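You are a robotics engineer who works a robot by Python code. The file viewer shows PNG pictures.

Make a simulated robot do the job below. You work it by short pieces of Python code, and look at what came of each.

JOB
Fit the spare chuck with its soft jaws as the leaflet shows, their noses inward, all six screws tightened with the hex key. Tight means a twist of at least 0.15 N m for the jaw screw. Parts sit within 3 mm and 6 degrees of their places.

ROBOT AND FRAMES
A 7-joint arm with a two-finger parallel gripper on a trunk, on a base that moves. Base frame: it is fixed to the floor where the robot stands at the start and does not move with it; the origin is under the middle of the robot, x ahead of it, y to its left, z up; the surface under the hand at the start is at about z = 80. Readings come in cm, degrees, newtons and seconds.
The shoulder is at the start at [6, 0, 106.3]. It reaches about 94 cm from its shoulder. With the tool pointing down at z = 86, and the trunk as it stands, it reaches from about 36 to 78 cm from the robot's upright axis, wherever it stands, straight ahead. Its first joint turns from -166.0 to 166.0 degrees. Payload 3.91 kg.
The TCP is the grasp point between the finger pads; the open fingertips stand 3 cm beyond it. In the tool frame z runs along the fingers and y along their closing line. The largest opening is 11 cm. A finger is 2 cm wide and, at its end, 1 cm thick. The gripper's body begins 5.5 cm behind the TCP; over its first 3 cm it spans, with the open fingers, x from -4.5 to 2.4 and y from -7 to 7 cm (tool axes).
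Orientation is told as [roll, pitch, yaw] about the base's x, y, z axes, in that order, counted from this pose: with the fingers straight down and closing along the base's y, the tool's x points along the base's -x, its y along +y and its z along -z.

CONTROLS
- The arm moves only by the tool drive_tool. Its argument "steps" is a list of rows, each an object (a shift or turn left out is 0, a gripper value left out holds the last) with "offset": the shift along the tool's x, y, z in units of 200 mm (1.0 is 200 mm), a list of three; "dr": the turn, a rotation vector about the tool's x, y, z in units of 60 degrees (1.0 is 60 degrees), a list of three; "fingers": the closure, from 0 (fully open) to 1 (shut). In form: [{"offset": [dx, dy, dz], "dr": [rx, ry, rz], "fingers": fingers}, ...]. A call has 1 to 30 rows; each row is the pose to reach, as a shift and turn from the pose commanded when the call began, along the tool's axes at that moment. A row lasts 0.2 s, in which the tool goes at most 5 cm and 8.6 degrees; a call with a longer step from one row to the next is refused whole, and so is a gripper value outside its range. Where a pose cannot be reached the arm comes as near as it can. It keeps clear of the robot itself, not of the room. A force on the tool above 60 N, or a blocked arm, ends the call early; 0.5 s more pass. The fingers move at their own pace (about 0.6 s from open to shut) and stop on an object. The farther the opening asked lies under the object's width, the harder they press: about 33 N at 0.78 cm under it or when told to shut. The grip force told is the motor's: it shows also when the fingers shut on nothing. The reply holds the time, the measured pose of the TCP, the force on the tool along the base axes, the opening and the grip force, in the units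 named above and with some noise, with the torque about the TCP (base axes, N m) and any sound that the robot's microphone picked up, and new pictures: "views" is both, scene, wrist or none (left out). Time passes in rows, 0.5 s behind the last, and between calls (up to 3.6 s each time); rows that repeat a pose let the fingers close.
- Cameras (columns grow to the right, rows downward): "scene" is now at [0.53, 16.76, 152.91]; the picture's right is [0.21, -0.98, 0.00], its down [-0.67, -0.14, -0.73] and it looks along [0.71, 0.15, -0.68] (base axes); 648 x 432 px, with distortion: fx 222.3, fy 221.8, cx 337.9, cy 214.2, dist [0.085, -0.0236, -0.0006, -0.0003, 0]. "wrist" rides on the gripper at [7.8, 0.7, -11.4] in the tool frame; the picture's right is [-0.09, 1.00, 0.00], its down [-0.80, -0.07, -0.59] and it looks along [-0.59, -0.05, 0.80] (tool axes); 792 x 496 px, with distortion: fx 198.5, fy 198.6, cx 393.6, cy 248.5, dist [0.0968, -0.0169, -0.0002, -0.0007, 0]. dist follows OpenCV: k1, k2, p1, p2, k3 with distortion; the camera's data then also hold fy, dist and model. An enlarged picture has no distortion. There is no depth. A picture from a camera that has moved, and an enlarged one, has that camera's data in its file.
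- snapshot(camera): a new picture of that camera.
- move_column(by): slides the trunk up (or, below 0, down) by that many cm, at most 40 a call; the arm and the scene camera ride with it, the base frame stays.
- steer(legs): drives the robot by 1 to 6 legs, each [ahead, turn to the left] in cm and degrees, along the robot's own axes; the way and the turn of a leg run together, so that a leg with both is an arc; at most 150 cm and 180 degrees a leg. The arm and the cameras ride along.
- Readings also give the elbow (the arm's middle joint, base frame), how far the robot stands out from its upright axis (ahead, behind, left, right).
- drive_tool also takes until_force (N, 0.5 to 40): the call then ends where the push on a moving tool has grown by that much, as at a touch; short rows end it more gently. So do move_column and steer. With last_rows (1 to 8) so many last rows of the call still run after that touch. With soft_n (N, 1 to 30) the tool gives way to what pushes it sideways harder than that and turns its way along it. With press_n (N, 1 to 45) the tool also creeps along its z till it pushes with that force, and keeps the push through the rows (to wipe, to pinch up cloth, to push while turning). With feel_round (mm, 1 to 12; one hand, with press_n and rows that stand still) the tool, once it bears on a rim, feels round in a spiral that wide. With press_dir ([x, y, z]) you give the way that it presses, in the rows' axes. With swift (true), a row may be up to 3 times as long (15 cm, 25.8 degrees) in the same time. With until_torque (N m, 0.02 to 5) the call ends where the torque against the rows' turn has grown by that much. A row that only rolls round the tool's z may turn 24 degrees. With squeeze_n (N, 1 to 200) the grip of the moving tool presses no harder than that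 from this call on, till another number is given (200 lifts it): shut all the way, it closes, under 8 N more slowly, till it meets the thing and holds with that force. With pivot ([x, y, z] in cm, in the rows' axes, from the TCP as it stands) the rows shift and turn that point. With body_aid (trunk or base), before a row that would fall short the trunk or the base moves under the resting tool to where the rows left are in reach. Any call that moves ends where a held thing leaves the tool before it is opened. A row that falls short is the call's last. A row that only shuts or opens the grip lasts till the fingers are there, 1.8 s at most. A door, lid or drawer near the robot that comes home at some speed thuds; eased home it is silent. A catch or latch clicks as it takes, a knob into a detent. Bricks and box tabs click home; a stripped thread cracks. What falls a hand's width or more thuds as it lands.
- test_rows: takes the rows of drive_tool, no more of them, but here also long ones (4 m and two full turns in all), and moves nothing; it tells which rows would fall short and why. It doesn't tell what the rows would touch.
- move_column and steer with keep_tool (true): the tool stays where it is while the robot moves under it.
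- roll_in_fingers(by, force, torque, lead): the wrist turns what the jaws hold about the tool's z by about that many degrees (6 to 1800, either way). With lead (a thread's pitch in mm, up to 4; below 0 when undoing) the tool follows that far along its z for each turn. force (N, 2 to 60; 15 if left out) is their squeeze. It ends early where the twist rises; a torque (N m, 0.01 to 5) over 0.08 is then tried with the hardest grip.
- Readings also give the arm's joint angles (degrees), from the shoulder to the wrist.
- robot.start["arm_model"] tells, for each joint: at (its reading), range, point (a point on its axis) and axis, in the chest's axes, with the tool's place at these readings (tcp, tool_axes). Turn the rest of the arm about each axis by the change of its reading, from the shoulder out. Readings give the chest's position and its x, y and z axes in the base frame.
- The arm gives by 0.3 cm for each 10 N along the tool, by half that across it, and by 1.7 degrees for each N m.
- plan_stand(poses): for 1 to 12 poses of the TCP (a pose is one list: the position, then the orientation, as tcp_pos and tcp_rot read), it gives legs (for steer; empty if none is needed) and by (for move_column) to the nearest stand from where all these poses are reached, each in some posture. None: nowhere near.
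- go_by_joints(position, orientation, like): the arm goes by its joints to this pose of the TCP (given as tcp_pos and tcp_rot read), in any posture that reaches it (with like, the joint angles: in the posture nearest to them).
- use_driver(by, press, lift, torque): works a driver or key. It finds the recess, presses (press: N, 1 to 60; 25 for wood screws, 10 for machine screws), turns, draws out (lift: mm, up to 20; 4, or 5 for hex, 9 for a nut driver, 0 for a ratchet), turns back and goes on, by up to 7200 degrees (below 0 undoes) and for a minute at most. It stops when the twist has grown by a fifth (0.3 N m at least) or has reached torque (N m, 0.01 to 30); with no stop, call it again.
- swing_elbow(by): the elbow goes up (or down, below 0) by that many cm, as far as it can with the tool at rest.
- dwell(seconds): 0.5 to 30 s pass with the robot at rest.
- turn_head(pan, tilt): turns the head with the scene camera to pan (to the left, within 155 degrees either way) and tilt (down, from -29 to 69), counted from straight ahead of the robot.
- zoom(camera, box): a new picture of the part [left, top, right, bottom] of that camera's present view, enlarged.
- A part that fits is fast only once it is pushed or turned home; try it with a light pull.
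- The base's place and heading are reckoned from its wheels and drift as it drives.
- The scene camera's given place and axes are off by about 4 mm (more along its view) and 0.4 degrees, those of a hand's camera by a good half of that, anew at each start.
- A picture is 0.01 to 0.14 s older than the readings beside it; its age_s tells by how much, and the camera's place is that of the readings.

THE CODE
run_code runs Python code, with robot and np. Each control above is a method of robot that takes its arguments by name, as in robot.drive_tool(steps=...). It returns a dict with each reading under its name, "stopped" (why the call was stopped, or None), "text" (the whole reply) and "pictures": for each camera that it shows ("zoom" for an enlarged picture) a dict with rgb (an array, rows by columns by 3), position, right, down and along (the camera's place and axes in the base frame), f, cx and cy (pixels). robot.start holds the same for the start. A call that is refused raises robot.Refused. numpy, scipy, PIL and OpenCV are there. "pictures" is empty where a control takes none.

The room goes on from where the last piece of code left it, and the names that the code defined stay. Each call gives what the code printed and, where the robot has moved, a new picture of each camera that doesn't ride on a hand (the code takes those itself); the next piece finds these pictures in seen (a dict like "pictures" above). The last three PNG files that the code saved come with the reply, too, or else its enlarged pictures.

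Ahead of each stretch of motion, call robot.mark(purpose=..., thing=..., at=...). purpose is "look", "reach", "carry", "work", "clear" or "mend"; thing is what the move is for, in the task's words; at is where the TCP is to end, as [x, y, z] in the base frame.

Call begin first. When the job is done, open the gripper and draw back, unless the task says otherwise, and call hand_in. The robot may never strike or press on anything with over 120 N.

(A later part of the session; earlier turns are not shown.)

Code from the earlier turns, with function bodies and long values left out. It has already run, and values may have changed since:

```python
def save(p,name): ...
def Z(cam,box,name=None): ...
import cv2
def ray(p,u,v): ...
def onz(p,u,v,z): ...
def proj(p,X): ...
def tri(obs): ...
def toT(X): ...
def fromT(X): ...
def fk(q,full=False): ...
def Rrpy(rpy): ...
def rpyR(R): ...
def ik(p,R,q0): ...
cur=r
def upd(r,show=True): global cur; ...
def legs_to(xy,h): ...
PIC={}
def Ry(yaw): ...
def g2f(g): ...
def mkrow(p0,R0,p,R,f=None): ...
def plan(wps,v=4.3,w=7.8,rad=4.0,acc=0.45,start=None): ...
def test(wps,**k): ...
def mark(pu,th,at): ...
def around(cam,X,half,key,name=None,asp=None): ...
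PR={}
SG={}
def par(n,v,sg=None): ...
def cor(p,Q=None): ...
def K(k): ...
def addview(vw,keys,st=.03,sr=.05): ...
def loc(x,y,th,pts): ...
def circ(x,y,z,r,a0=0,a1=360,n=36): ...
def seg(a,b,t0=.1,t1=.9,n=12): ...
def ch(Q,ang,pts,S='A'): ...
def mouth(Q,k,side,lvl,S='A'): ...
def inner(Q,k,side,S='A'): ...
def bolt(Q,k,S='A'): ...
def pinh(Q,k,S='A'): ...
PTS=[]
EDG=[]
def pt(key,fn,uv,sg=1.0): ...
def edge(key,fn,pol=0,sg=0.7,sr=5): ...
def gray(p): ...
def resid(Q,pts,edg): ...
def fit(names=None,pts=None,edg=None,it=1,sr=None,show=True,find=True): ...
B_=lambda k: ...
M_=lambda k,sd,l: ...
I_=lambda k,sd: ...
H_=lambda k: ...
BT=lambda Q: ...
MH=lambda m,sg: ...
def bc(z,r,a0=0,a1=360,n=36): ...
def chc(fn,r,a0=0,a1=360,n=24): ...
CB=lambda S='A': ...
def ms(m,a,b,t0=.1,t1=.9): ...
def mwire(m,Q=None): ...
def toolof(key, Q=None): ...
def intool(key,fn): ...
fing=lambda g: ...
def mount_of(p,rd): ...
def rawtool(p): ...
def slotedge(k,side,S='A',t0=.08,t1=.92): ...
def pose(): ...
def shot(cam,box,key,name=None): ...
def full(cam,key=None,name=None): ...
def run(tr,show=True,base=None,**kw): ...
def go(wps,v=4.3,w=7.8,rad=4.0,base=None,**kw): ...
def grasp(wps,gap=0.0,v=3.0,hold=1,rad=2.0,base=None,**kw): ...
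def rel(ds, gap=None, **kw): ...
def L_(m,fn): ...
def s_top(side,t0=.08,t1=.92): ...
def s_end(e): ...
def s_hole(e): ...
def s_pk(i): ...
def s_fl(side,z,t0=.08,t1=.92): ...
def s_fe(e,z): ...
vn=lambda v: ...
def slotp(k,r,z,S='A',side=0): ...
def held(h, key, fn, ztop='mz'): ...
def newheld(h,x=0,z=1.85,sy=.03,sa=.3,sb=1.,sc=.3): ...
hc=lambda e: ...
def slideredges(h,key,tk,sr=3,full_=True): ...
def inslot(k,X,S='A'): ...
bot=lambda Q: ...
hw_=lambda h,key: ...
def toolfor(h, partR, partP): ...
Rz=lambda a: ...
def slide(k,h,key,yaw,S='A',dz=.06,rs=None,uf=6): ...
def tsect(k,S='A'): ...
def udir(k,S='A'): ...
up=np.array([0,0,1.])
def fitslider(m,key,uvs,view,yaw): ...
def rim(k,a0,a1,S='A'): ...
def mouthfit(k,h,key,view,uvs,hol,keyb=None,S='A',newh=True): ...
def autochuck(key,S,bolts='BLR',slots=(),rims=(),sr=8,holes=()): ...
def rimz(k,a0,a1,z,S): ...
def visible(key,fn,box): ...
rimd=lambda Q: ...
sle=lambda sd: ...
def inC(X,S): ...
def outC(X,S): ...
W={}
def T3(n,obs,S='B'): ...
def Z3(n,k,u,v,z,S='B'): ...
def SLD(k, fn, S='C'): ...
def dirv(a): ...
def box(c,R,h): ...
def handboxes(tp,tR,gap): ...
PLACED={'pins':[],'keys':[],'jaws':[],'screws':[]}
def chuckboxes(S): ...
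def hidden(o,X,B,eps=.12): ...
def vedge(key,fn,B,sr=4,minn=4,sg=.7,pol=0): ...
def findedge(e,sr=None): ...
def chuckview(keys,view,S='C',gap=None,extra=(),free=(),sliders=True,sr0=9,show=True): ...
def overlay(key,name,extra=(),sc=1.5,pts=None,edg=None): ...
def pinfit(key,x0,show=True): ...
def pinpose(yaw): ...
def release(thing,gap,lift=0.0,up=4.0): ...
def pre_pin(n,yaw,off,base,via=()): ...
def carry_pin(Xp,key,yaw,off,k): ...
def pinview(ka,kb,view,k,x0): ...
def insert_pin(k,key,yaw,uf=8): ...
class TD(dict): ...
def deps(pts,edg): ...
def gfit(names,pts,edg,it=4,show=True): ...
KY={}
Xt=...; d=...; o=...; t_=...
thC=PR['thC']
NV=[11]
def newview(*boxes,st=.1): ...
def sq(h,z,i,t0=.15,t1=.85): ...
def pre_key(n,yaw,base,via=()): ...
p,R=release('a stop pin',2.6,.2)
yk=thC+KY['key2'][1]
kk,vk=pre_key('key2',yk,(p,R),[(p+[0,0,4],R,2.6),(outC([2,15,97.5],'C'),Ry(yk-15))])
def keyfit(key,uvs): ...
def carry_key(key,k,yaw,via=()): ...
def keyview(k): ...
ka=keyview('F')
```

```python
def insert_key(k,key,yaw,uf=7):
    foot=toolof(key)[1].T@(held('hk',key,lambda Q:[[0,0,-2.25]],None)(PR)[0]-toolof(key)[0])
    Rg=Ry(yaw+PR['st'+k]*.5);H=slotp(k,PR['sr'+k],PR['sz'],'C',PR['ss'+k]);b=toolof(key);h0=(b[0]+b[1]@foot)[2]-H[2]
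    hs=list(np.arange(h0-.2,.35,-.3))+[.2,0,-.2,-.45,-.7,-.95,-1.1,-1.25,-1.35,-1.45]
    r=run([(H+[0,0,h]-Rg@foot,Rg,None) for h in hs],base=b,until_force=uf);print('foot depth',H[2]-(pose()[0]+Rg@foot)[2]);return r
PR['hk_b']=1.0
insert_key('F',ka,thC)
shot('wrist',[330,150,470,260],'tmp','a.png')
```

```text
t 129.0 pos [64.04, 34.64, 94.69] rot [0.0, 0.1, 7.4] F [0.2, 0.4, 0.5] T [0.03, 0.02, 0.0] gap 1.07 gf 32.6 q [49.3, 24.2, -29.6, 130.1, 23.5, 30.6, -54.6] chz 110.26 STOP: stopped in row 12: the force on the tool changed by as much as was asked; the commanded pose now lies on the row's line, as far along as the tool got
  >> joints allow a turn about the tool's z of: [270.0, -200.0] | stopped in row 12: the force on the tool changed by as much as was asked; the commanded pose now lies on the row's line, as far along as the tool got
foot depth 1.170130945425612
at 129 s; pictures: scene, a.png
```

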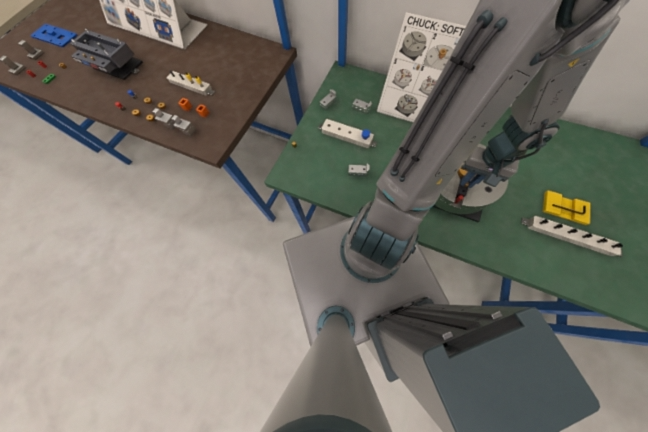

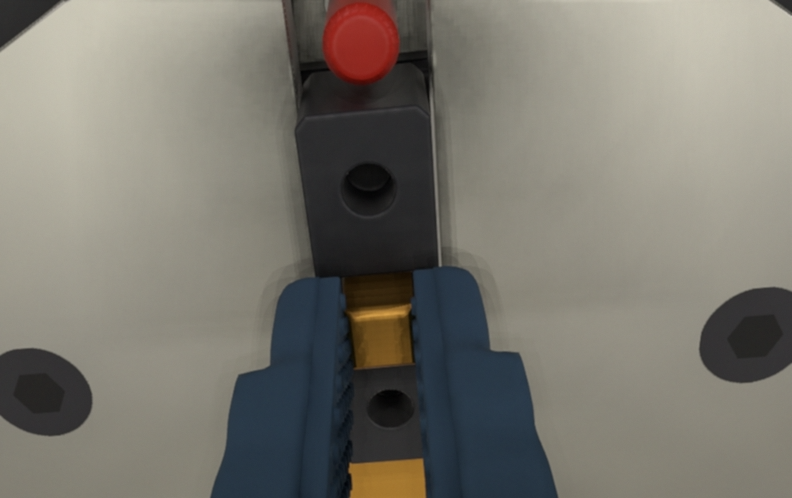

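```python
PLACED['keys'].append('F')
p,R=release('a brass key',2.6,0)
yk=thC+KY['key1'][1]+90
kk,vk=pre_key('key1',yk,(p,R),[(p+[0,0,3.5],R,2.6),(outC([-6,35,97],'C'),Ry(yk-25))])
```

```text
t 133.7 pos [56.05, 95.55, 87.13] rot [-0.1, 0.0, 80.2] F [-0.3, 0.1, 1.2] T [0.0, -0.02, -0.02] gap 2.95 gf 0.1 q [-12.9, 44.8, -3.6, 101.5, 4.4, 33.9, -23.7] chz 110.26 STOP: None
  >> joints allow a turn about the tool's z of: [240.0, -200.0]
at 134 s; pictures: scene, a.png
```

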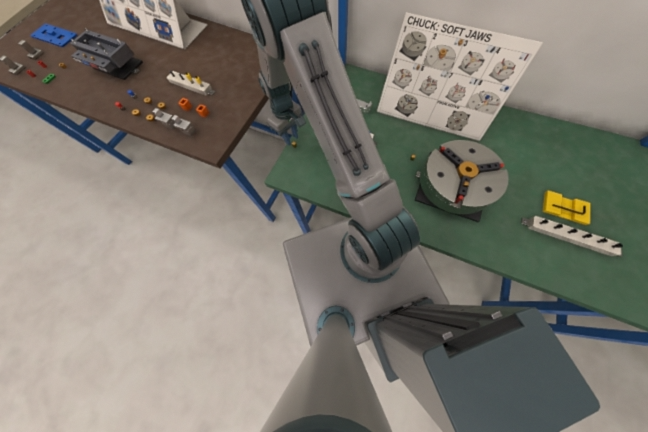

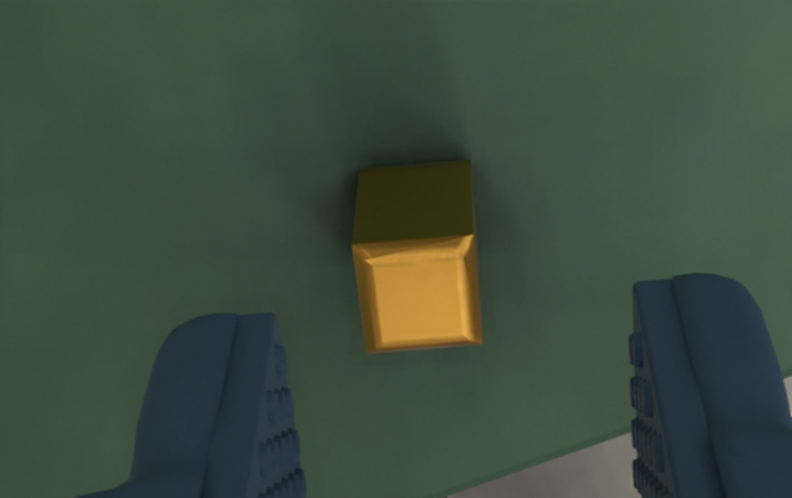

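```python
keyfit(kk,[(353,244),(474,234),(483,344),(366,353)])
carry_key(kk,'R',thC+30)
ka=keyview('R')
```

```text
rms 2.53 n 39
kx=56.449±0.005  ky=95.429±0.016  kt=80.313±0.327  kz=82.468±0.036  kl=1.897±0.012
t 135.0 pos [56.39, 95.35, 84.69] rot [-0.1, 0.0, 80.1] F [0.4, -0.4, 0.8] T [0.01, 0.0, -0.05] gap 1.06 gf 33.2 q [-12.1, 47.7, -3.2, 101.0, 4.5, 31.5, -24.2] chz 110.25 STOP: None
  >> mean force: [0.0, 0.17, -0.06] | joints allow a turn about the tool's z of: [240.0, -200.0]
t 139.5 pos [74.17, 30.29, 97.03] rot [-0.3, -0.1, 37.4] F [1.0, -0.2, -0.4] T [0.0, -0.02, 0.0] gap 1.06 gf 32.8 q [56.7, 32.0, -22.8, 108.6, 17.4, 42.6, -76.7] chz 110.25 STOP: None
  >> joints allow a turn about the tool's z of: [290.0, -160.0]
rms 0.51 n 305
srR=6.316±0.007  ssR=0.055±0.005  stR=0.222±0.129
{'v_C15_tx': 0.02, 'v_C15_ty': 0.003, 'v_C15_tz': -0.0, 'v_C15_rx': -0.087, 'v_C15_ry': -0.03, 'v_C15_rz': 0.03}
rms 0.9 n 35
hk_x=-0.092±0.024  hk_y=0.014±0.011  hk_z=2.381±0.044  hk_a=0.025±0.280  hk_b=2.737±0.250  hk_c=-0.091±0.276
key foot [[6.44 0.02 4.57]] pocket 6.315789376996395 0.055106636771702695 3.576584367226772
at 139 s; pictures: scene, a.png, b.png
```

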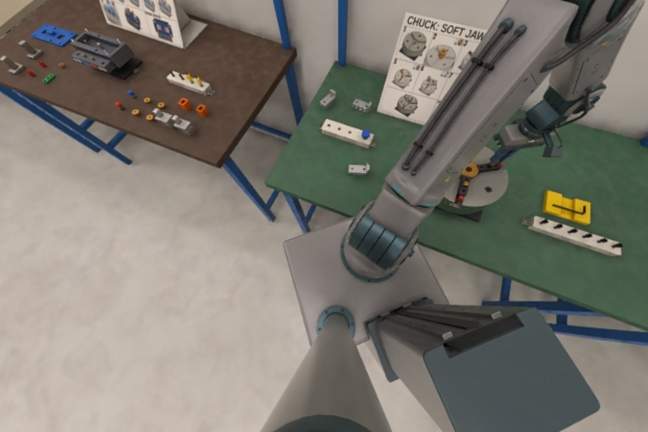

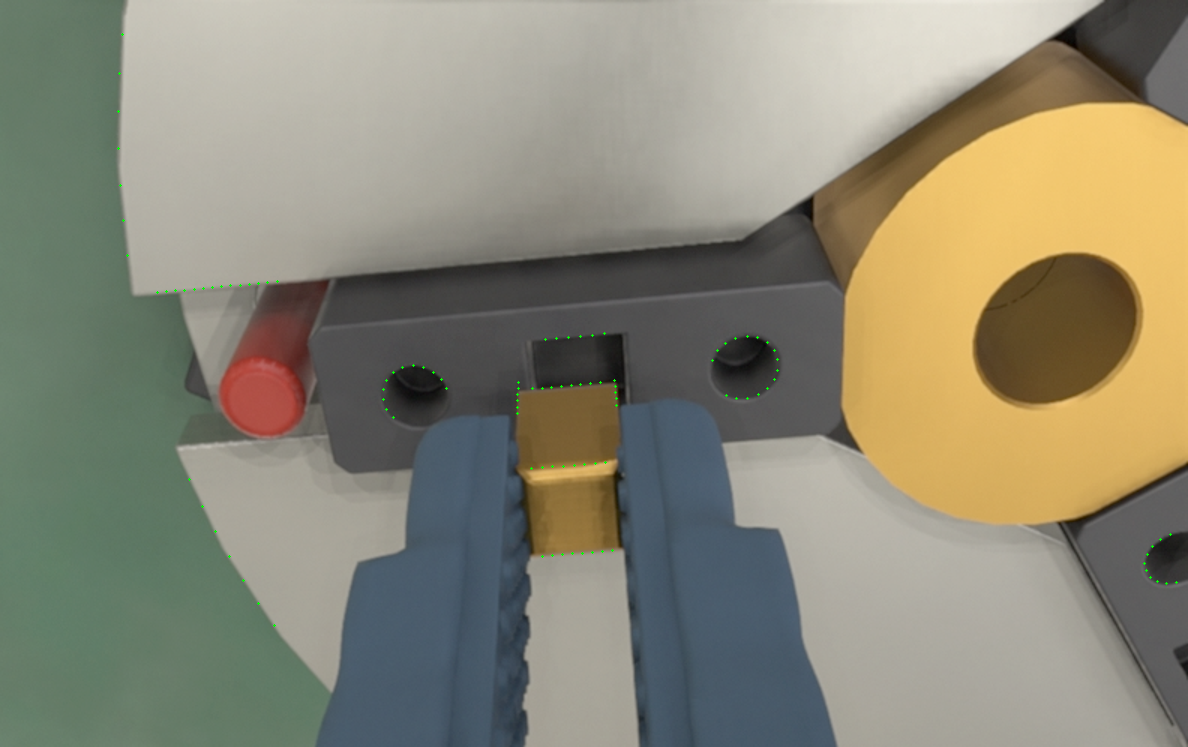

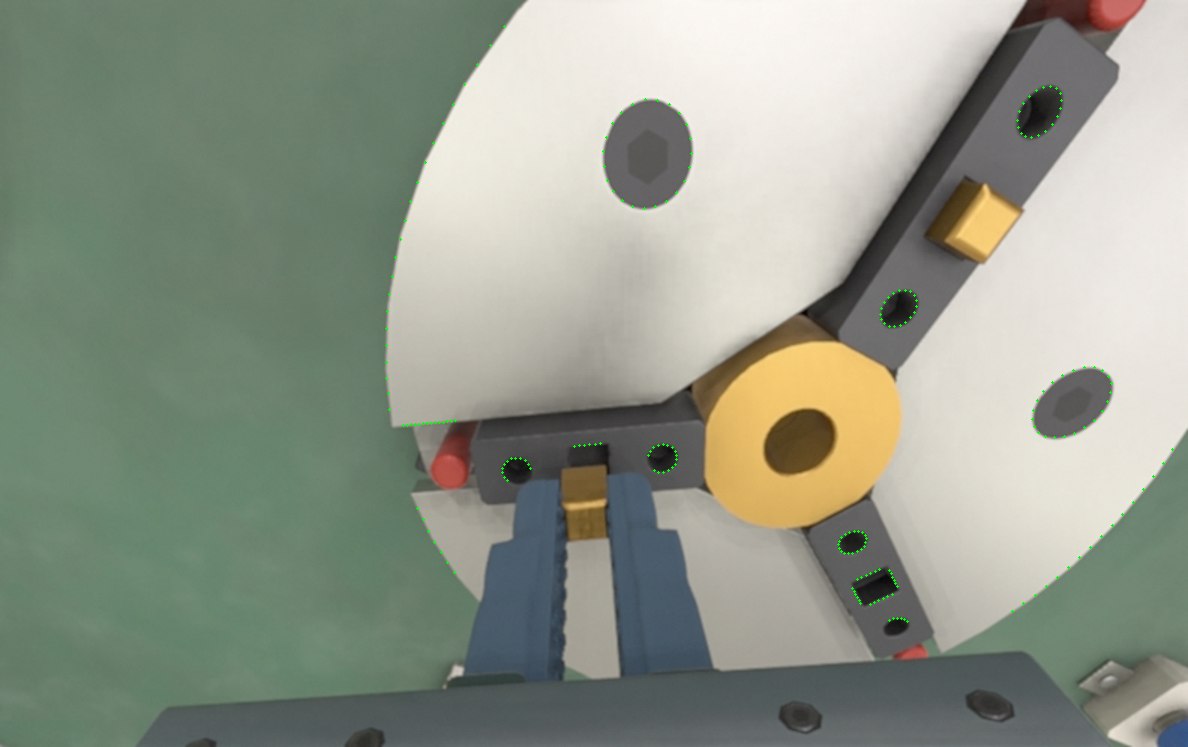

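```python
PR['hk_b']=1.7;PR['kl']=2.0;PR['kz']=82.55
def insert_key(k,key,yaw,uf=7):
    foot=toolof(key)[1].T@(held('hk',key,lambda Q:[[0,0,-2.25]],None)(PR)[0]-toolof(key)[0])
    Rg=Ry(yaw+PR['st'+k]*.5);H=slotp(k,PR['sr'+k],PR['sz'],'C',PR['ss'+k]);b=toolof(key);h0=(b[0]+b[1]@foot)[2]-H[2]
    hs=list(np.arange(h0-.2,.35,-.3))+[.2,0,-.2,-.45,-.7,-.95,-1.1,-1.25,-1.35,-1.45]
    r=run([(H+[0,0,h]-Rg@foot,Rg,None) for h in hs],base=b,until_force=uf);d=H[2]-(pose()[0]+Rg@foot)[2];print('foot depth',d);return d
d=insert_key('R',ka,thC+30)
shot('wrist',[330,150,470,260],'tmp','b.png')
if d>1.0:
    PLACED['keys'].append('R')
    p,R=release('a brass key',2.6,0 if cur['stopped'] else .15)
    yk=thC+KY['key3'][1]+90
    kk,vk=pre_key('key3',yk,(p,R),[(p+[0,0,3.5],R,2.6),(outC([5.6,17.2,97.5],'C'),Ry(yk-3))])
    around('scene',outC([5.6,17,88],'C'),45,'tmp','c.png')
```

```text
t 142.0 pos [74.09, 30.42, 94.65] rot [0.2, -0.1, 37.5] F [-0.8, -0.6, 2.3] T [-0.01, 0.02, -0.01] gap 1.06 gf 33.1 q [57.9, 34.3, -21.4, 109.1, 18.8, 40.2, -77.9] chz 110.25 STOP: None
  >> joints allow a turn about the tool's z of: [290.0, -160.0]
foot depth 1.2025893722618974
t 145.9 pos [73.38, 52.84, 87.04] rot [0.1, 0.0, 99.0] F [0.4, 0.1, -0.7] T [0.02, -0.02, 0.0] gap 2.96 gf 0.0 q [44.0, 37.2, -3.3, 119.4, 5.0, 23.7, -100.3] chz 110.25 STOP: None
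  >> joints allow a turn about the tool's z of: [330.0, -130.0]
at 146 s; pictures: scene, b.png, a.png, c.png
```

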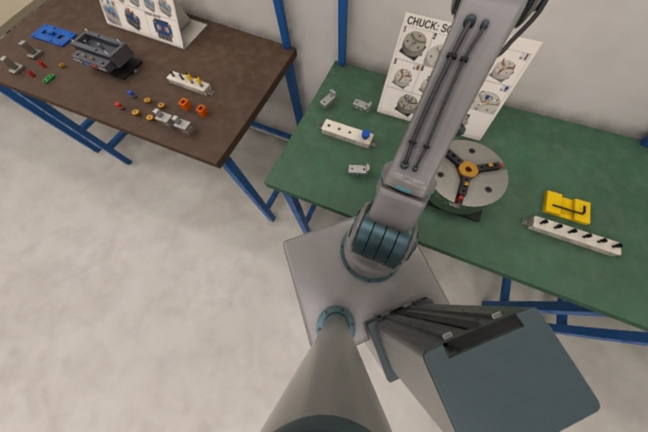

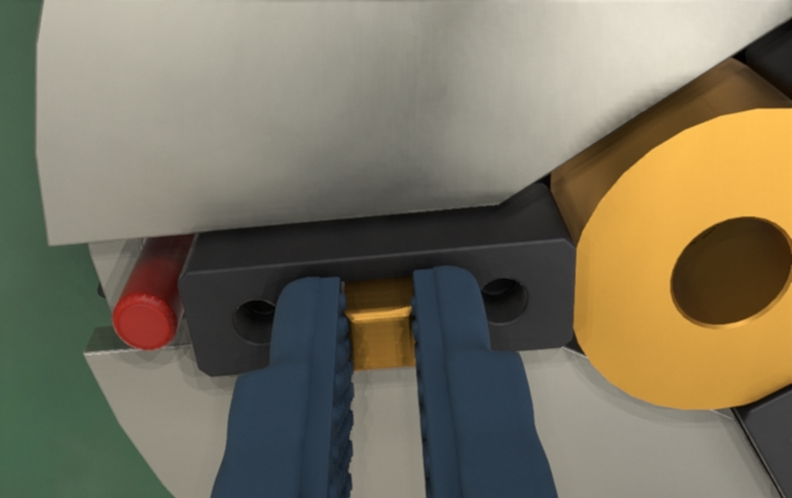

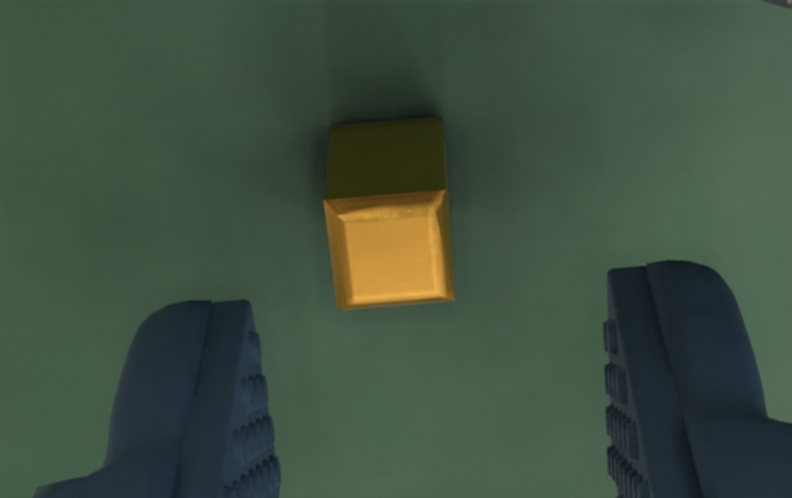

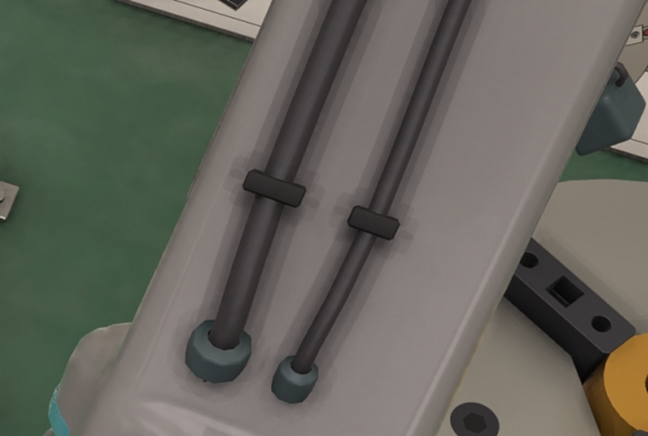

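```python
keyfit(kk,[(324,200),(446,190),(455,301),(338,310)]);print(inC([PR['kx'],PR['ky'],0],'C'))
PR['kl']=2.0
carry_key(kk,'L',thC+60,via=[(outC([5.2,15.5,98.3],'C'),Ry(thC+80))])
ka=keyview('L')
```

```text
rms 2.54 n 39
kx=73.931±0.002  ky=52.474±0.015  kt=98.604±0.300  kz=82.407±0.034  kl=1.933±0.012
[ 5.82 16.48  0.  ]
t 147.4 pos [73.85, 52.58, 84.55] rot [-0.2, -0.2, 99.0] F [-0.6, 1.2, -0.4] T [0.0, -0.01, 0.01] gap 1.08 gf 33.1 q [45.4, 40.9, -2.4, 118.2, 5.1, 20.7, -101.0] chz 110.25 STOP: None
  >> mean force: [-0.03, -0.01, 0.13] | joints allow a turn about the tool's z of: [330.0, -130.0]
t 149.7 pos [72.55, 41.02, 96.79] rot [-0.2, -0.5, 67.4] F [0.9, -0.1, -0.6] T [0.02, -0.02, -0.04] gap 1.08 gf 33.0 q [50.5, 25.6, -14.5, 118.5, 10.9, 37.0, -89.7] chz 110.27 STOP: None
  >> joints allow a turn about the tool's z of: [310.0, -150.0]
rms 0.5 n 296
srL=6.315±0.006  ssL=0.023±0.024  stL=0.036±0.581
{'v_C17_tx': -0.041, 'v_C17_ty': 0.075, 'v_C17_tz': 0.025, 'v_C17_rx': -0.095, 'v_C17_ry': 0.102, 'v_C17_rz': -0.066}
rms 1.23 n 36
hk_x=0.003±0.025  hk_y=0.006±0.011  hk_z=2.249±0.043  hk_a=-0.049±0.280  hk_b=0.612±0.255  hk_c=-0.010±0.274
key foot [[6.22 0.01 4.55]] pocket 6.314783577846843 0.02261247383892179 3.576584367226772
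at 150 s; pictures: scene, a.png, b.png
```

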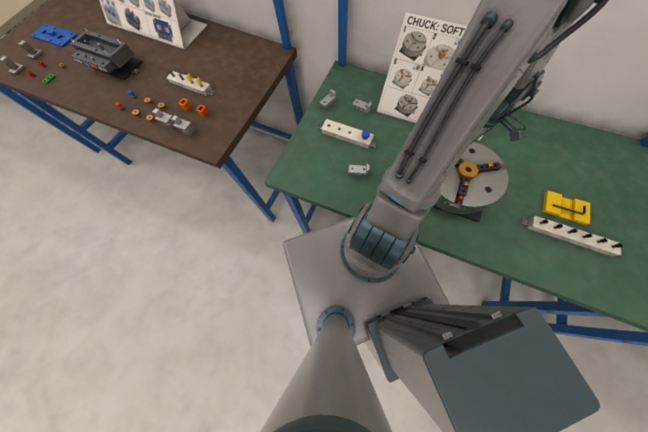

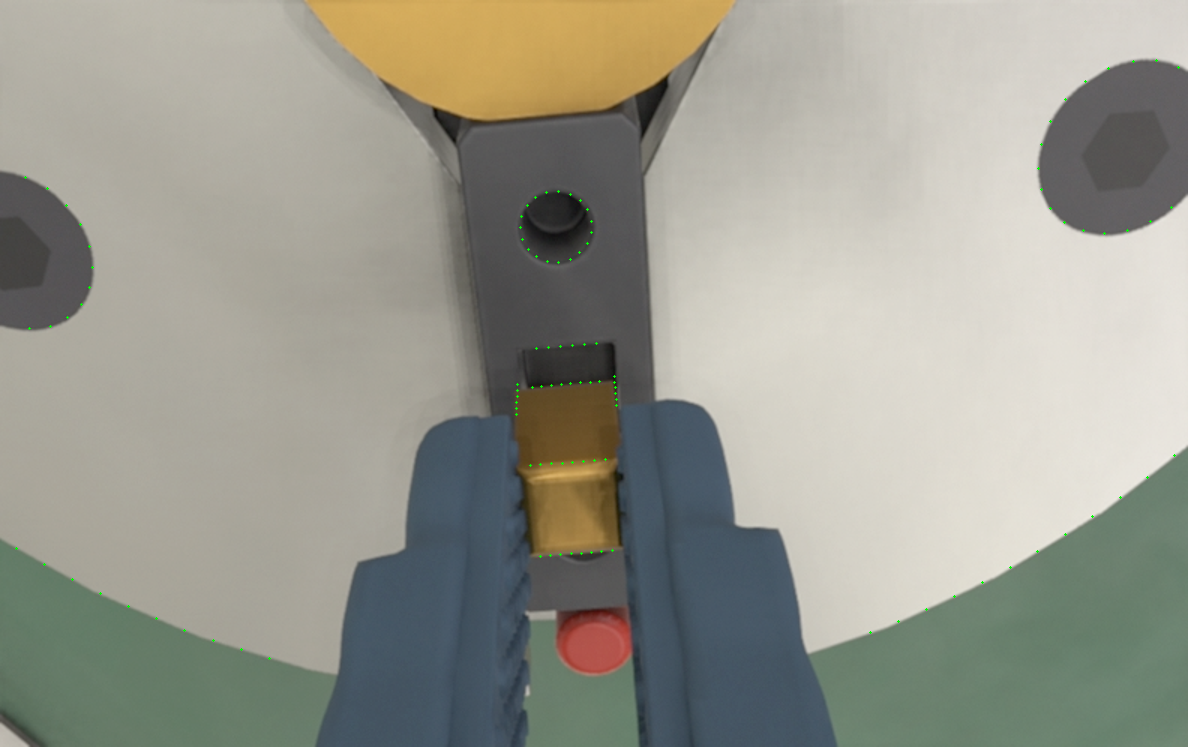

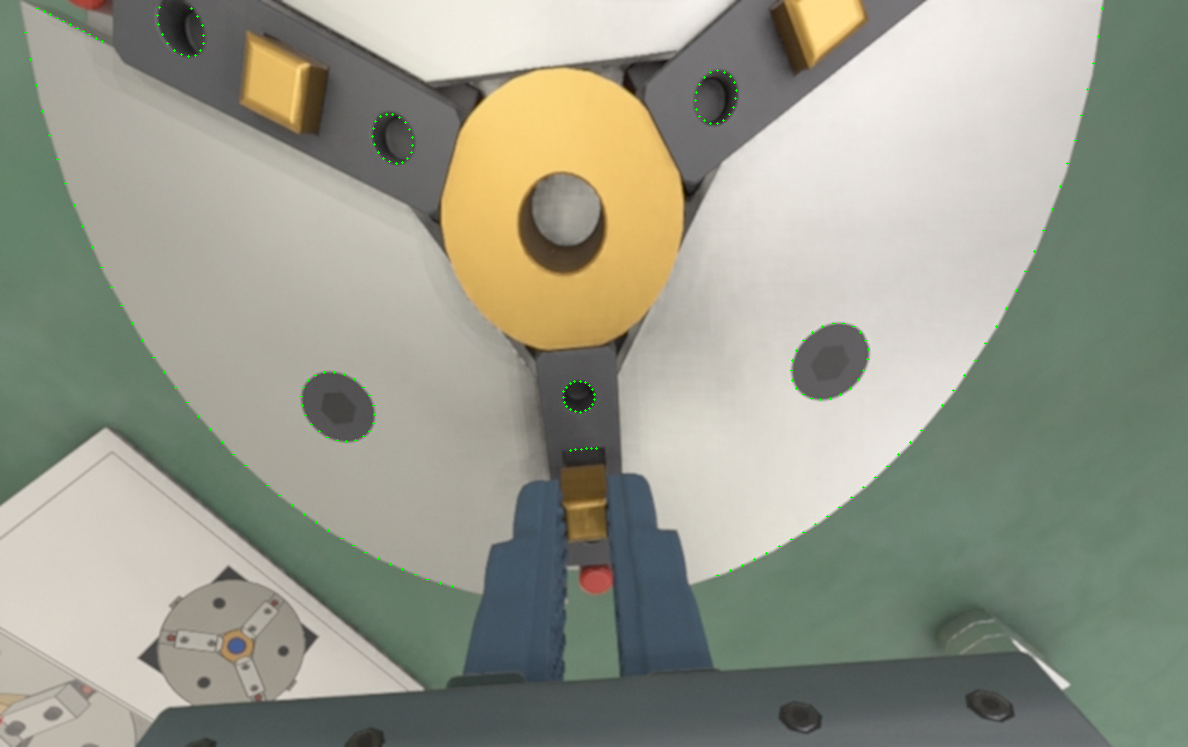

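```python
d=insert_key('L',ka,thC+60)
shot('wrist',[330,150,470,260],'tmp','b.png')
JW={}
for n,(a,b) in {'A':('jA_o2','jA_i2'),'B':('jB_o2','jB_i'),'C':('jC_o','jC_i')}.items():
    dd=W[b]-W[a];JW[n]=((W[a]+W[b])/2+[.1,.1,0],np.degrees(np.arctan2(dd[1],dd[0])))
def pre_jaw(n,flip,base,via=()):
    X=outC(JW[n][0],'C');nd=thC+JW[n][1];yaw=nd+(180 if flip else 0);pm=np.r_[X[:2],88.6]+.4*dirv(nd)
    mark('reach','a soft jaw',np.r_[pm[:2],84.3])
    go(list(via)+[(pm+[0,0,5],Ry(yaw),5.6),(pm,Ry(yaw))],rad=3.5,base=base)
    ks,v=newview((X+.6*dirv(nd),85));save(PIC[ks[0]],'a.png');return ks[0],v
if d>1.0:
    PLACED['keys'].append('L')
    p,R=release('a brass key',2.6,0 if cur['stopped'] else .15)
    kk,vk=pre_jaw('C',True,(p,R),[(p+[0,0,3.5],R,2.6)])
```

```text
t 151.7 pos [72.87, 41.27, 95.86] rot [0.1, 0.1, 67.4] F [-0.1, 0.1, 1.5] T [0.02, 0.02, 0.0] gap 1.08 gf 33.0 q [50.2, 27.2, -14.2, 118.2, 10.9, 36.0, -89.2] chz 110.26 STOP: stopped in row 8: the force on the tool changed by as much as was asked; the commanded pose now lies on the row's line, as far along as the tool got
  >> joints allow a turn about the tool's z of: [310.0, -150.0] | stopped in row 8: the force on the tool changed by as much as was asked; the commanded pose now lies on the row's line, as far along as the tool got
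foot depth 0.15652647749404025
at 152 s; pictures: scene, b.png
```

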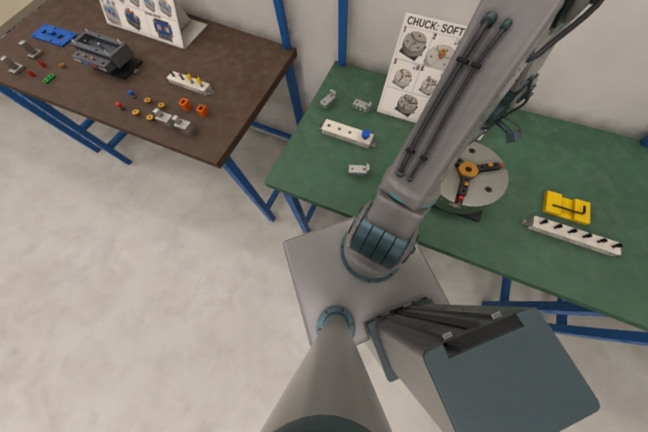

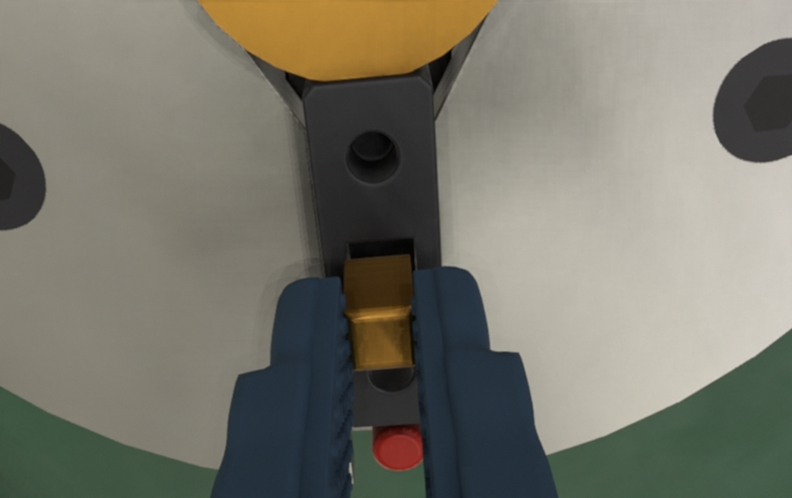

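```python
b0=toolof(ka);f0=held('hk',ka,lambda Q:[[0,0,-2.25]],None)(PR)
kaOld=ka;ka=keyview('L');b1=toolof(ka)
print('before',inslot('L',b0[0],'C'),rpyR(b0[1]),'now',inslot('L',b1[0],'C'),rpyR(b1[1]))
```

```text
rms 0.56 n 280
srL=6.313±0.005  ssL=0.009±0.009  stL=-0.022±0.187
{'v_C18_tx': -0.029, 'v_C18_ty': 0.102, 'v_C18_tz': 0.006, 'v_C18_rx': -0.083, 'v_C18_ry': -0.022, 'v_C18_rz': -0.053}
rms 0.98 n 31
hk_x=0.048±0.024  hk_y=0.056±0.013  hk_z=2.180±0.042  hk_a=-0.178±0.281  hk_b=0.117±0.229  hk_c=0.089±0.272
key foot [[6.45 0.   3.53]] pocket 6.312715512684632 0.009333003995225813 3.576584367226772
before [[6.21 0.01 9.08]] [-0.11 -0.39 67.36] now [[ 6.5  -0.07  7.99]] [ 0.12 -0.04 67.37]
at 152 s; pictures: a.png, b.png
```

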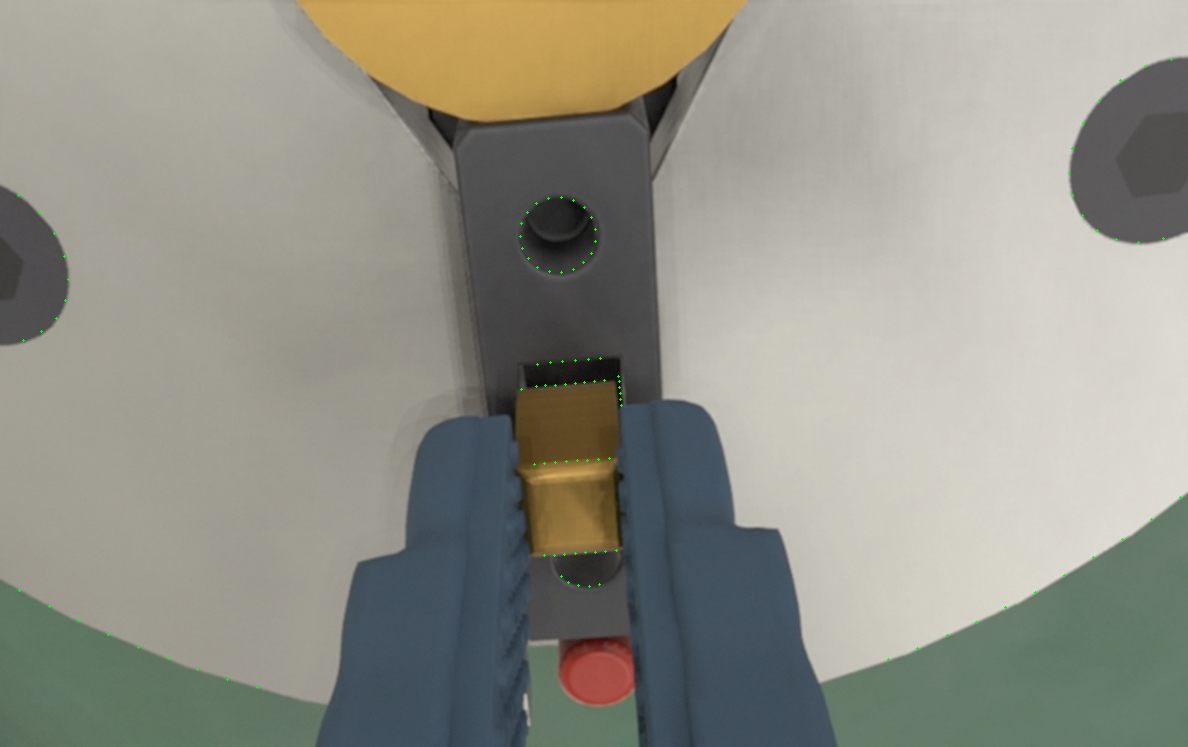

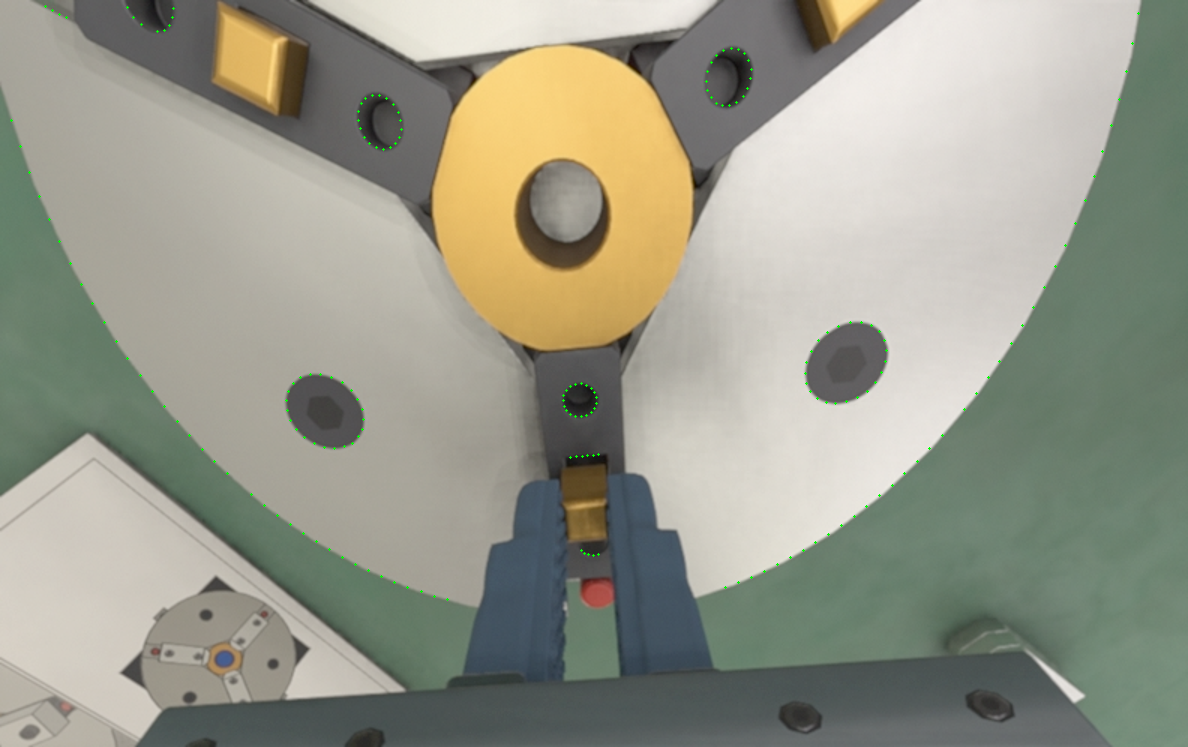

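```python
ur,us=udir('L','C');sh=-.17*ur+.06*us
mark('mend','a brass key',slotp('L',6.32,94.7,'C'))
z0=pose()[0][2]
rel([.2*up,.2*up+sh,sh+.05*up]+[sh-h*up for h in (.15,.4,.65,.9,1.05,1.2,1.3,1.4)],until_force=7)
d=z0-pose()[0][2];print('sank',d)
shot('wrist',[330,150,470,260],'tmp','b.png')
if d>.9:
    PLACED['keys'].append('L')
    p,R=release('a brass key',2.6,0 if cur['stopped'] else .15)
    kk,vk=pre_jaw('C',True,(p,R),[(p+[0,0,3.5],R,2.6)])
```

```text
t 154.7 pos [72.56, 41.24, 94.67] rot [0.1, 0.1, 67.4] F [-0.3, 0.4, 0.8] T [0.0, 0.0, 0.02] gap 1.08 gf 33.5 q [50.9, 28.3, -13.6, 118.7, 11.4, 34.3, -89.9] chz 110.26 STOP: stopped in row 11: the force on the tool changed by as much as was asked; the commanded pose now lies on the row's line, as far along as the tool got
  >> joints allow a turn about the tool's z of: [310.0, -150.0] | stopped in row 11: the force on the tool changed by as much as was asked; the commanded pose now lies on the row's line, as far along as the tool got
sank 0.9345188556886086
t 157.9 pos [58.55, 67.89, 88.26] rot [0.0, 0.1, 116.5] F [-0.5, 0.1, -0.1] T [-0.02, -0.02, 0.02] gap 5.57 gf 0.1 q [19.1, 28.5, 0.9, 138.0, -2.7, 13.6, -82.4] chz 110.27 STOP: None
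  >> joints allow a turn about the tool's z of: [330.0, -150.0]
at 158 s; pictures: scene, b.png, a.png
```

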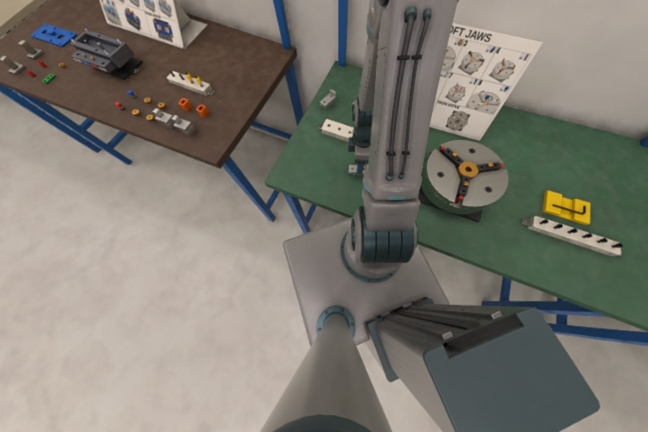

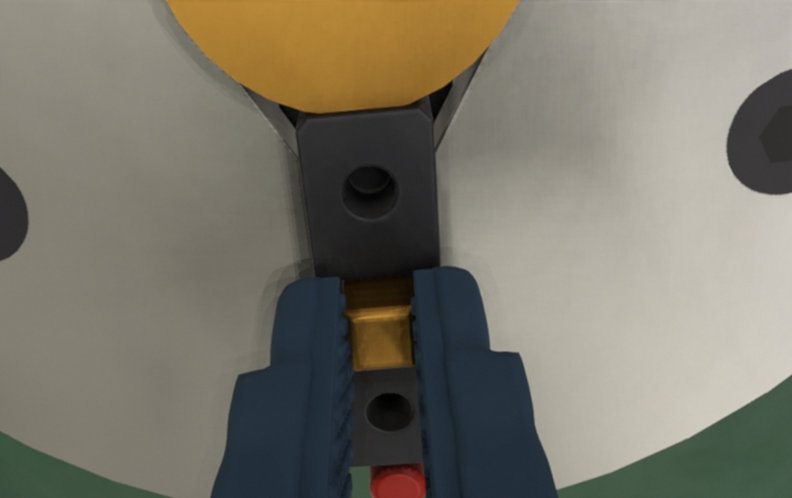

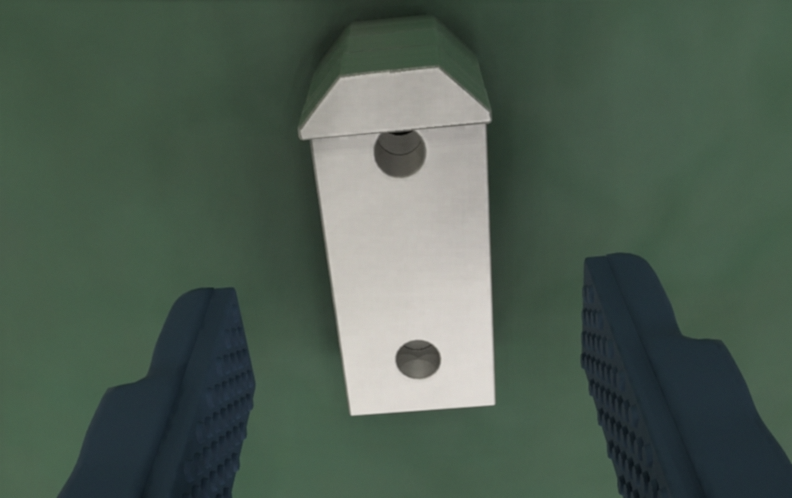

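```python
X=outC(JW['C'][0],'C');nd=thC+JW['C'][1]
p2=around('wrist',X+.6*dirv(nd),85,'tmp')
def shift_between(a,b):
    ga=cv2.cvtColor(a['rgb'].astype(np.uint8),cv2.COLOR_RGB2GRAY).astype(np.float32)[:,280:520];gb=cv2.cvtColor(b['rgb'].astype(np.uint8),cv2.COLOR_RGB2GRAY).astype(np.float32)[:,280:520]
    return cv2.phaseCorrelate(cv2.GaussianBlur(ga,(0,0),1.5),cv2.GaussianBlur(gb,(0,0),1.5))[0],(b['cx']-a['cx'],b['cy']-a['cy'])
print(shift_between(PIC[kk],p2),PIC[kk]['position'],p2['position'],p2['f'])
for n,v in dict(jz=82.95,jw=1.58,jo=3.5,jn0=3.3,jn1=4.5,jnh=1.35,jnw=.8,jhr=.46,jt=2.7).items(): par(n,v,.3)
# jaw frame: x toward the nose, origin midway between the holes, z=0 on the top face
JF={'side+':lambda Q:seg([-Q['jo'],Q['jw'],0],[Q['jn0'],Q['jw'],0],.05,.8,14),'side-':lambda Q:seg([-Q['jo'],-Q['jw'],0],[Q['jn0'],-Q['jw'],0],.05,.8,14),
 'end':lambda Q:seg([-Q['jo'],-Q['jw'],0],[-Q['jo'],Q['jw'],0],.1,.9,10),'hi':lambda Q:circ(Q['md'],0,0,Q['jhr'],n=24),'ho':lambda Q:circ(-Q['md'],0,0,Q['jhr'],n=24),
 'nb':lambda Q:seg([Q['jn0'],-Q['jw'],Q['jnh']],[Q['jn0'],Q['jw'],Q['jnh']],.1,.9,10),'nf':lambda Q:seg([Q['jn1'],-Q['jnw'],Q['jnh']],[Q['jn1'],Q['jnw'],Q['jnh']],.1,.9,8),
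 'nfb':lambda Q:seg([Q['jn1'],-Q['jnw'],-Q['jt']],[Q['jn1'],Q['jnw'],-Q['jt']],.1,.9,8),'endb':lambda Q:seg([-Q['jo'],-Q['jw'],-Q['jt']],[-Q['jo'],Q['jw'],-Q['jt']],.1,.9,10)}
def JT(m,fn): return lambda Q:loc(Q[m+'x'],Q[m+'y'],Q[m+'t'],np.atleast_2d(fn(Q))+[0,0,Q['jz']])
par('jCx',X[0],1);par('jCy',X[1],1);par('jCt',nd,3)
jp=lambda f:(lambda Q:np.array([f(Q)],float))
p0,e0=len(PTS),len(EDG)
for key,L in {kk:[(lambda Q:[Q['md'],0,0],(400,152)),(lambda Q:[-Q['md'],0,0],(418,359.5)),(lambda Q:[-Q['jo'],Q['jw'],0],(351,415)),(lambda Q:[-Q['jo'],-Q['jw'],0],(495,404)),(lambda Q:[Q['jn0'],Q['jw'],Q['jnh']],(298,138)),(lambda Q:[Q['jn0'],-Q['jw'],Q['jnh']],(491,122)),(lambda Q:[Q['jn1'],Q['jnw'],Q['jnh']],(340,76)),(lambda Q:[Q['jn1'],-Q['jnw'],Q['jnh']],(440,67))],
 'C0j':[(lambda Q:[Q['md'],0,0],(309.5,146)),(lambda Q:[-Q['md'],0,0],(495.5,221.5)),(lambda Q:[-Q['jo'],-Q['jw'],0],(560,160)),(lambda Q:[-Q['jo'],Q['jw'],0],(535,320)),(lambda Q:[Q['jn0'],-Q['jw'],Q['jnh']],(249,18)),(lambda Q:[Q['jn0'],Q['jw'],Q['jnh']],(247,210)),(lambda Q:[Q['jn1'],-Q['jnw'],Q['jnh']],(201,50)),(lambda Q:[Q['jn1'],Q['jnw'],Q['jnh']],(203,150)),(lambda Q:[Q['jn0'],-Q['jw'],0],(273,39)),(lambda Q:[Q['jn0'],Q['jw'],0],(270,219))]}.items():
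    for f,uv in L: pt(key,JT('jC',jp(f)),uv,1.5)
nm=['jCx','jCy','jCt','jz','jw','jo','jn0','jn1','jnh','jnw']+vn(vk)+vn('v_C0')
fit(nm,pts=PTS[p0:],edg=[]);print([r.round(1).tolist() for r in resid(PR,PTS[p0:],[])])
```

```text
((-0.0102643158918454, 0.02132061107914751), (0.0, 0.0)) [61.38 60.72 99.68] [61.38 60.72 99.68] 940.2
rms 0.47 n 36
jCx=58.449±0.070  jCy=68.146±0.072  jCt=-63.503±0.151  jz=82.609±0.129  jw=1.587±0.012  jo=3.482±0.031  jn0=3.041±0.024  jn1=3.978±0.027  jnh=1.388±0.045  jnw=0.808±0.013
[[-0.4, 0.2], [0.1, -0.1], [-0.3, 0.2], [0.3, 0.3], [1.4, 0.5], [-0.2, -0.5], [-0.5, 0.0], [-0.1, -0.3], [-0.1, 0.9], [-0.2, 0.5], [0.4, -0.5], [-0.8, 0.1], [-0.6, 0.2], [-0.5, 0.3], [0.5, -0.0], [-0.0, -0.5], [0.9, -0.4], [0.3, -0.4]]
at 158 s; pictures: 321_zoom.png
```

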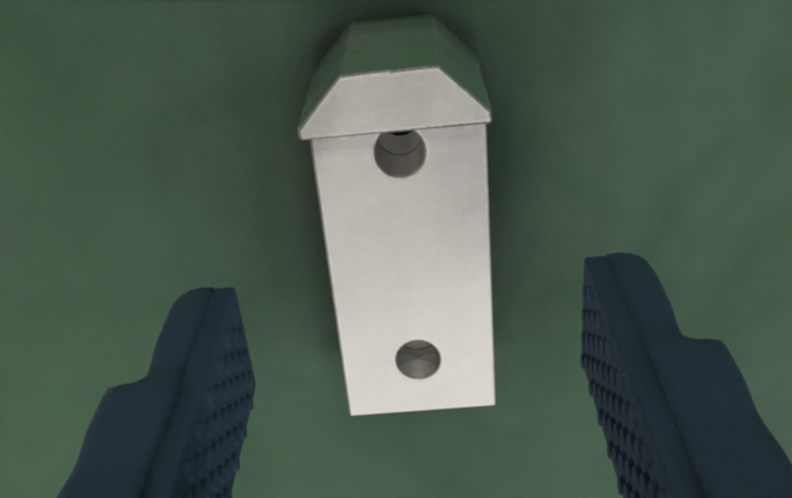

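```python
for key,fs in {kk:['side+','side-','end','hi','ho','nb','nf'],'C0j':['side+','side-','end','hi','ho','nb','nf']}.items():
    for f in fs:
        e=edge(key,JT('jC',JF[f]),sr=4)
        if f=='hi' and key==kk: e['mask']=JF['hi'](PR)[:,0]<PR['md']+.25
pt(kk,JT('jC',jp(lambda Q:[Q['jn1'],0,-Q['jt']])),(392,18),3);pt('C0j',JT('jC',jp(lambda Q:[-Q['jo'],Q['jw'],-Q['jt']])),(547,322),2);pt('C0j',JT('jC',jp(lambda Q:[-Q['jo'],-Q['jw'],-Q['jt']])),(571,172),2)
fit(nm+['jt','jhr'],pts=PTS[p0:],edg=EDG[e0:],it=2);print({n:round(PR[n],2) for n in vn(vk)+vn('v_C0')})
def jwire(Q=None):
    Q=Q or PR;o=lambda z:[[-Q['jo'],Q['jw'],z],[Q['jn0'],Q['jw'],z],[Q['jn1'],Q['jnw'],z],[Q['jn1'],-Q['jnw'],z],[Q['jn0'],-Q['jw'],z],[-Q['jo'],-Q['jw'],z],[-Q['jo'],Q['jw'],z]]
    return [np.array(o(0)),np.array(o(-Q['jt'])),np.array(o(Q['jnh']))[[1,2,3,4,1]]]
overlay(kk,'a.png',[JT('jC',lambda Q,w=w_:w)(PR) for w_ in jwire()]);overlay('C0j','b.png',[JT('jC',lambda Q,w=w_:w)(PR) for w_ in jwire()])
for key,a,b in [('B2l',(551,53),(484,31)),('B1jawC',(196,367),(225,400)),('B1jaws',(362,164),(396,205))]:
    Xt=onz(K(key),*a,82.8);o,d=ray(K(key),*b);t_=np.linalg.lstsq(d[:2,None],(Xt-o)[:2],rcond=None)[0][0];print('thick',82.8-(o+t_*d)[2])
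```

```text
rms 0.5 n 242
jCx=58.459±0.069  jCy=68.162±0.067  jCt=-63.600±0.099  jz=82.607±0.073  jw=1.593±0.004  jo=3.496±0.008  jn0=3.038±0.007  jn1=3.981±0.009  jnh=1.381±0.017  jnw=0.808±0.013  jt=2.389±0.161  jhr=0.469±0.003
{'v_C19_tx': -0.02, 'v_C19_ty': 0.07, 'v_C19_tz': -0.03, 'v_C19_rx': -0.05, 'v_C19_ry': 0.01, 'v_C19_rz': -0.04, 'v_C0_tx': -0.01, 'v_C0_ty': -0.02, 'v_C0_tz': 0.0, 'v_C0_rx': -0.05, 'v_C0_ry': -0.02, 'v_C0_rz': 0.04}
thick 2.3019519911872663
thick 2.3556556604255547
thick 2.4049621032697104
at 158 s; pictures: a.png, b.png
```

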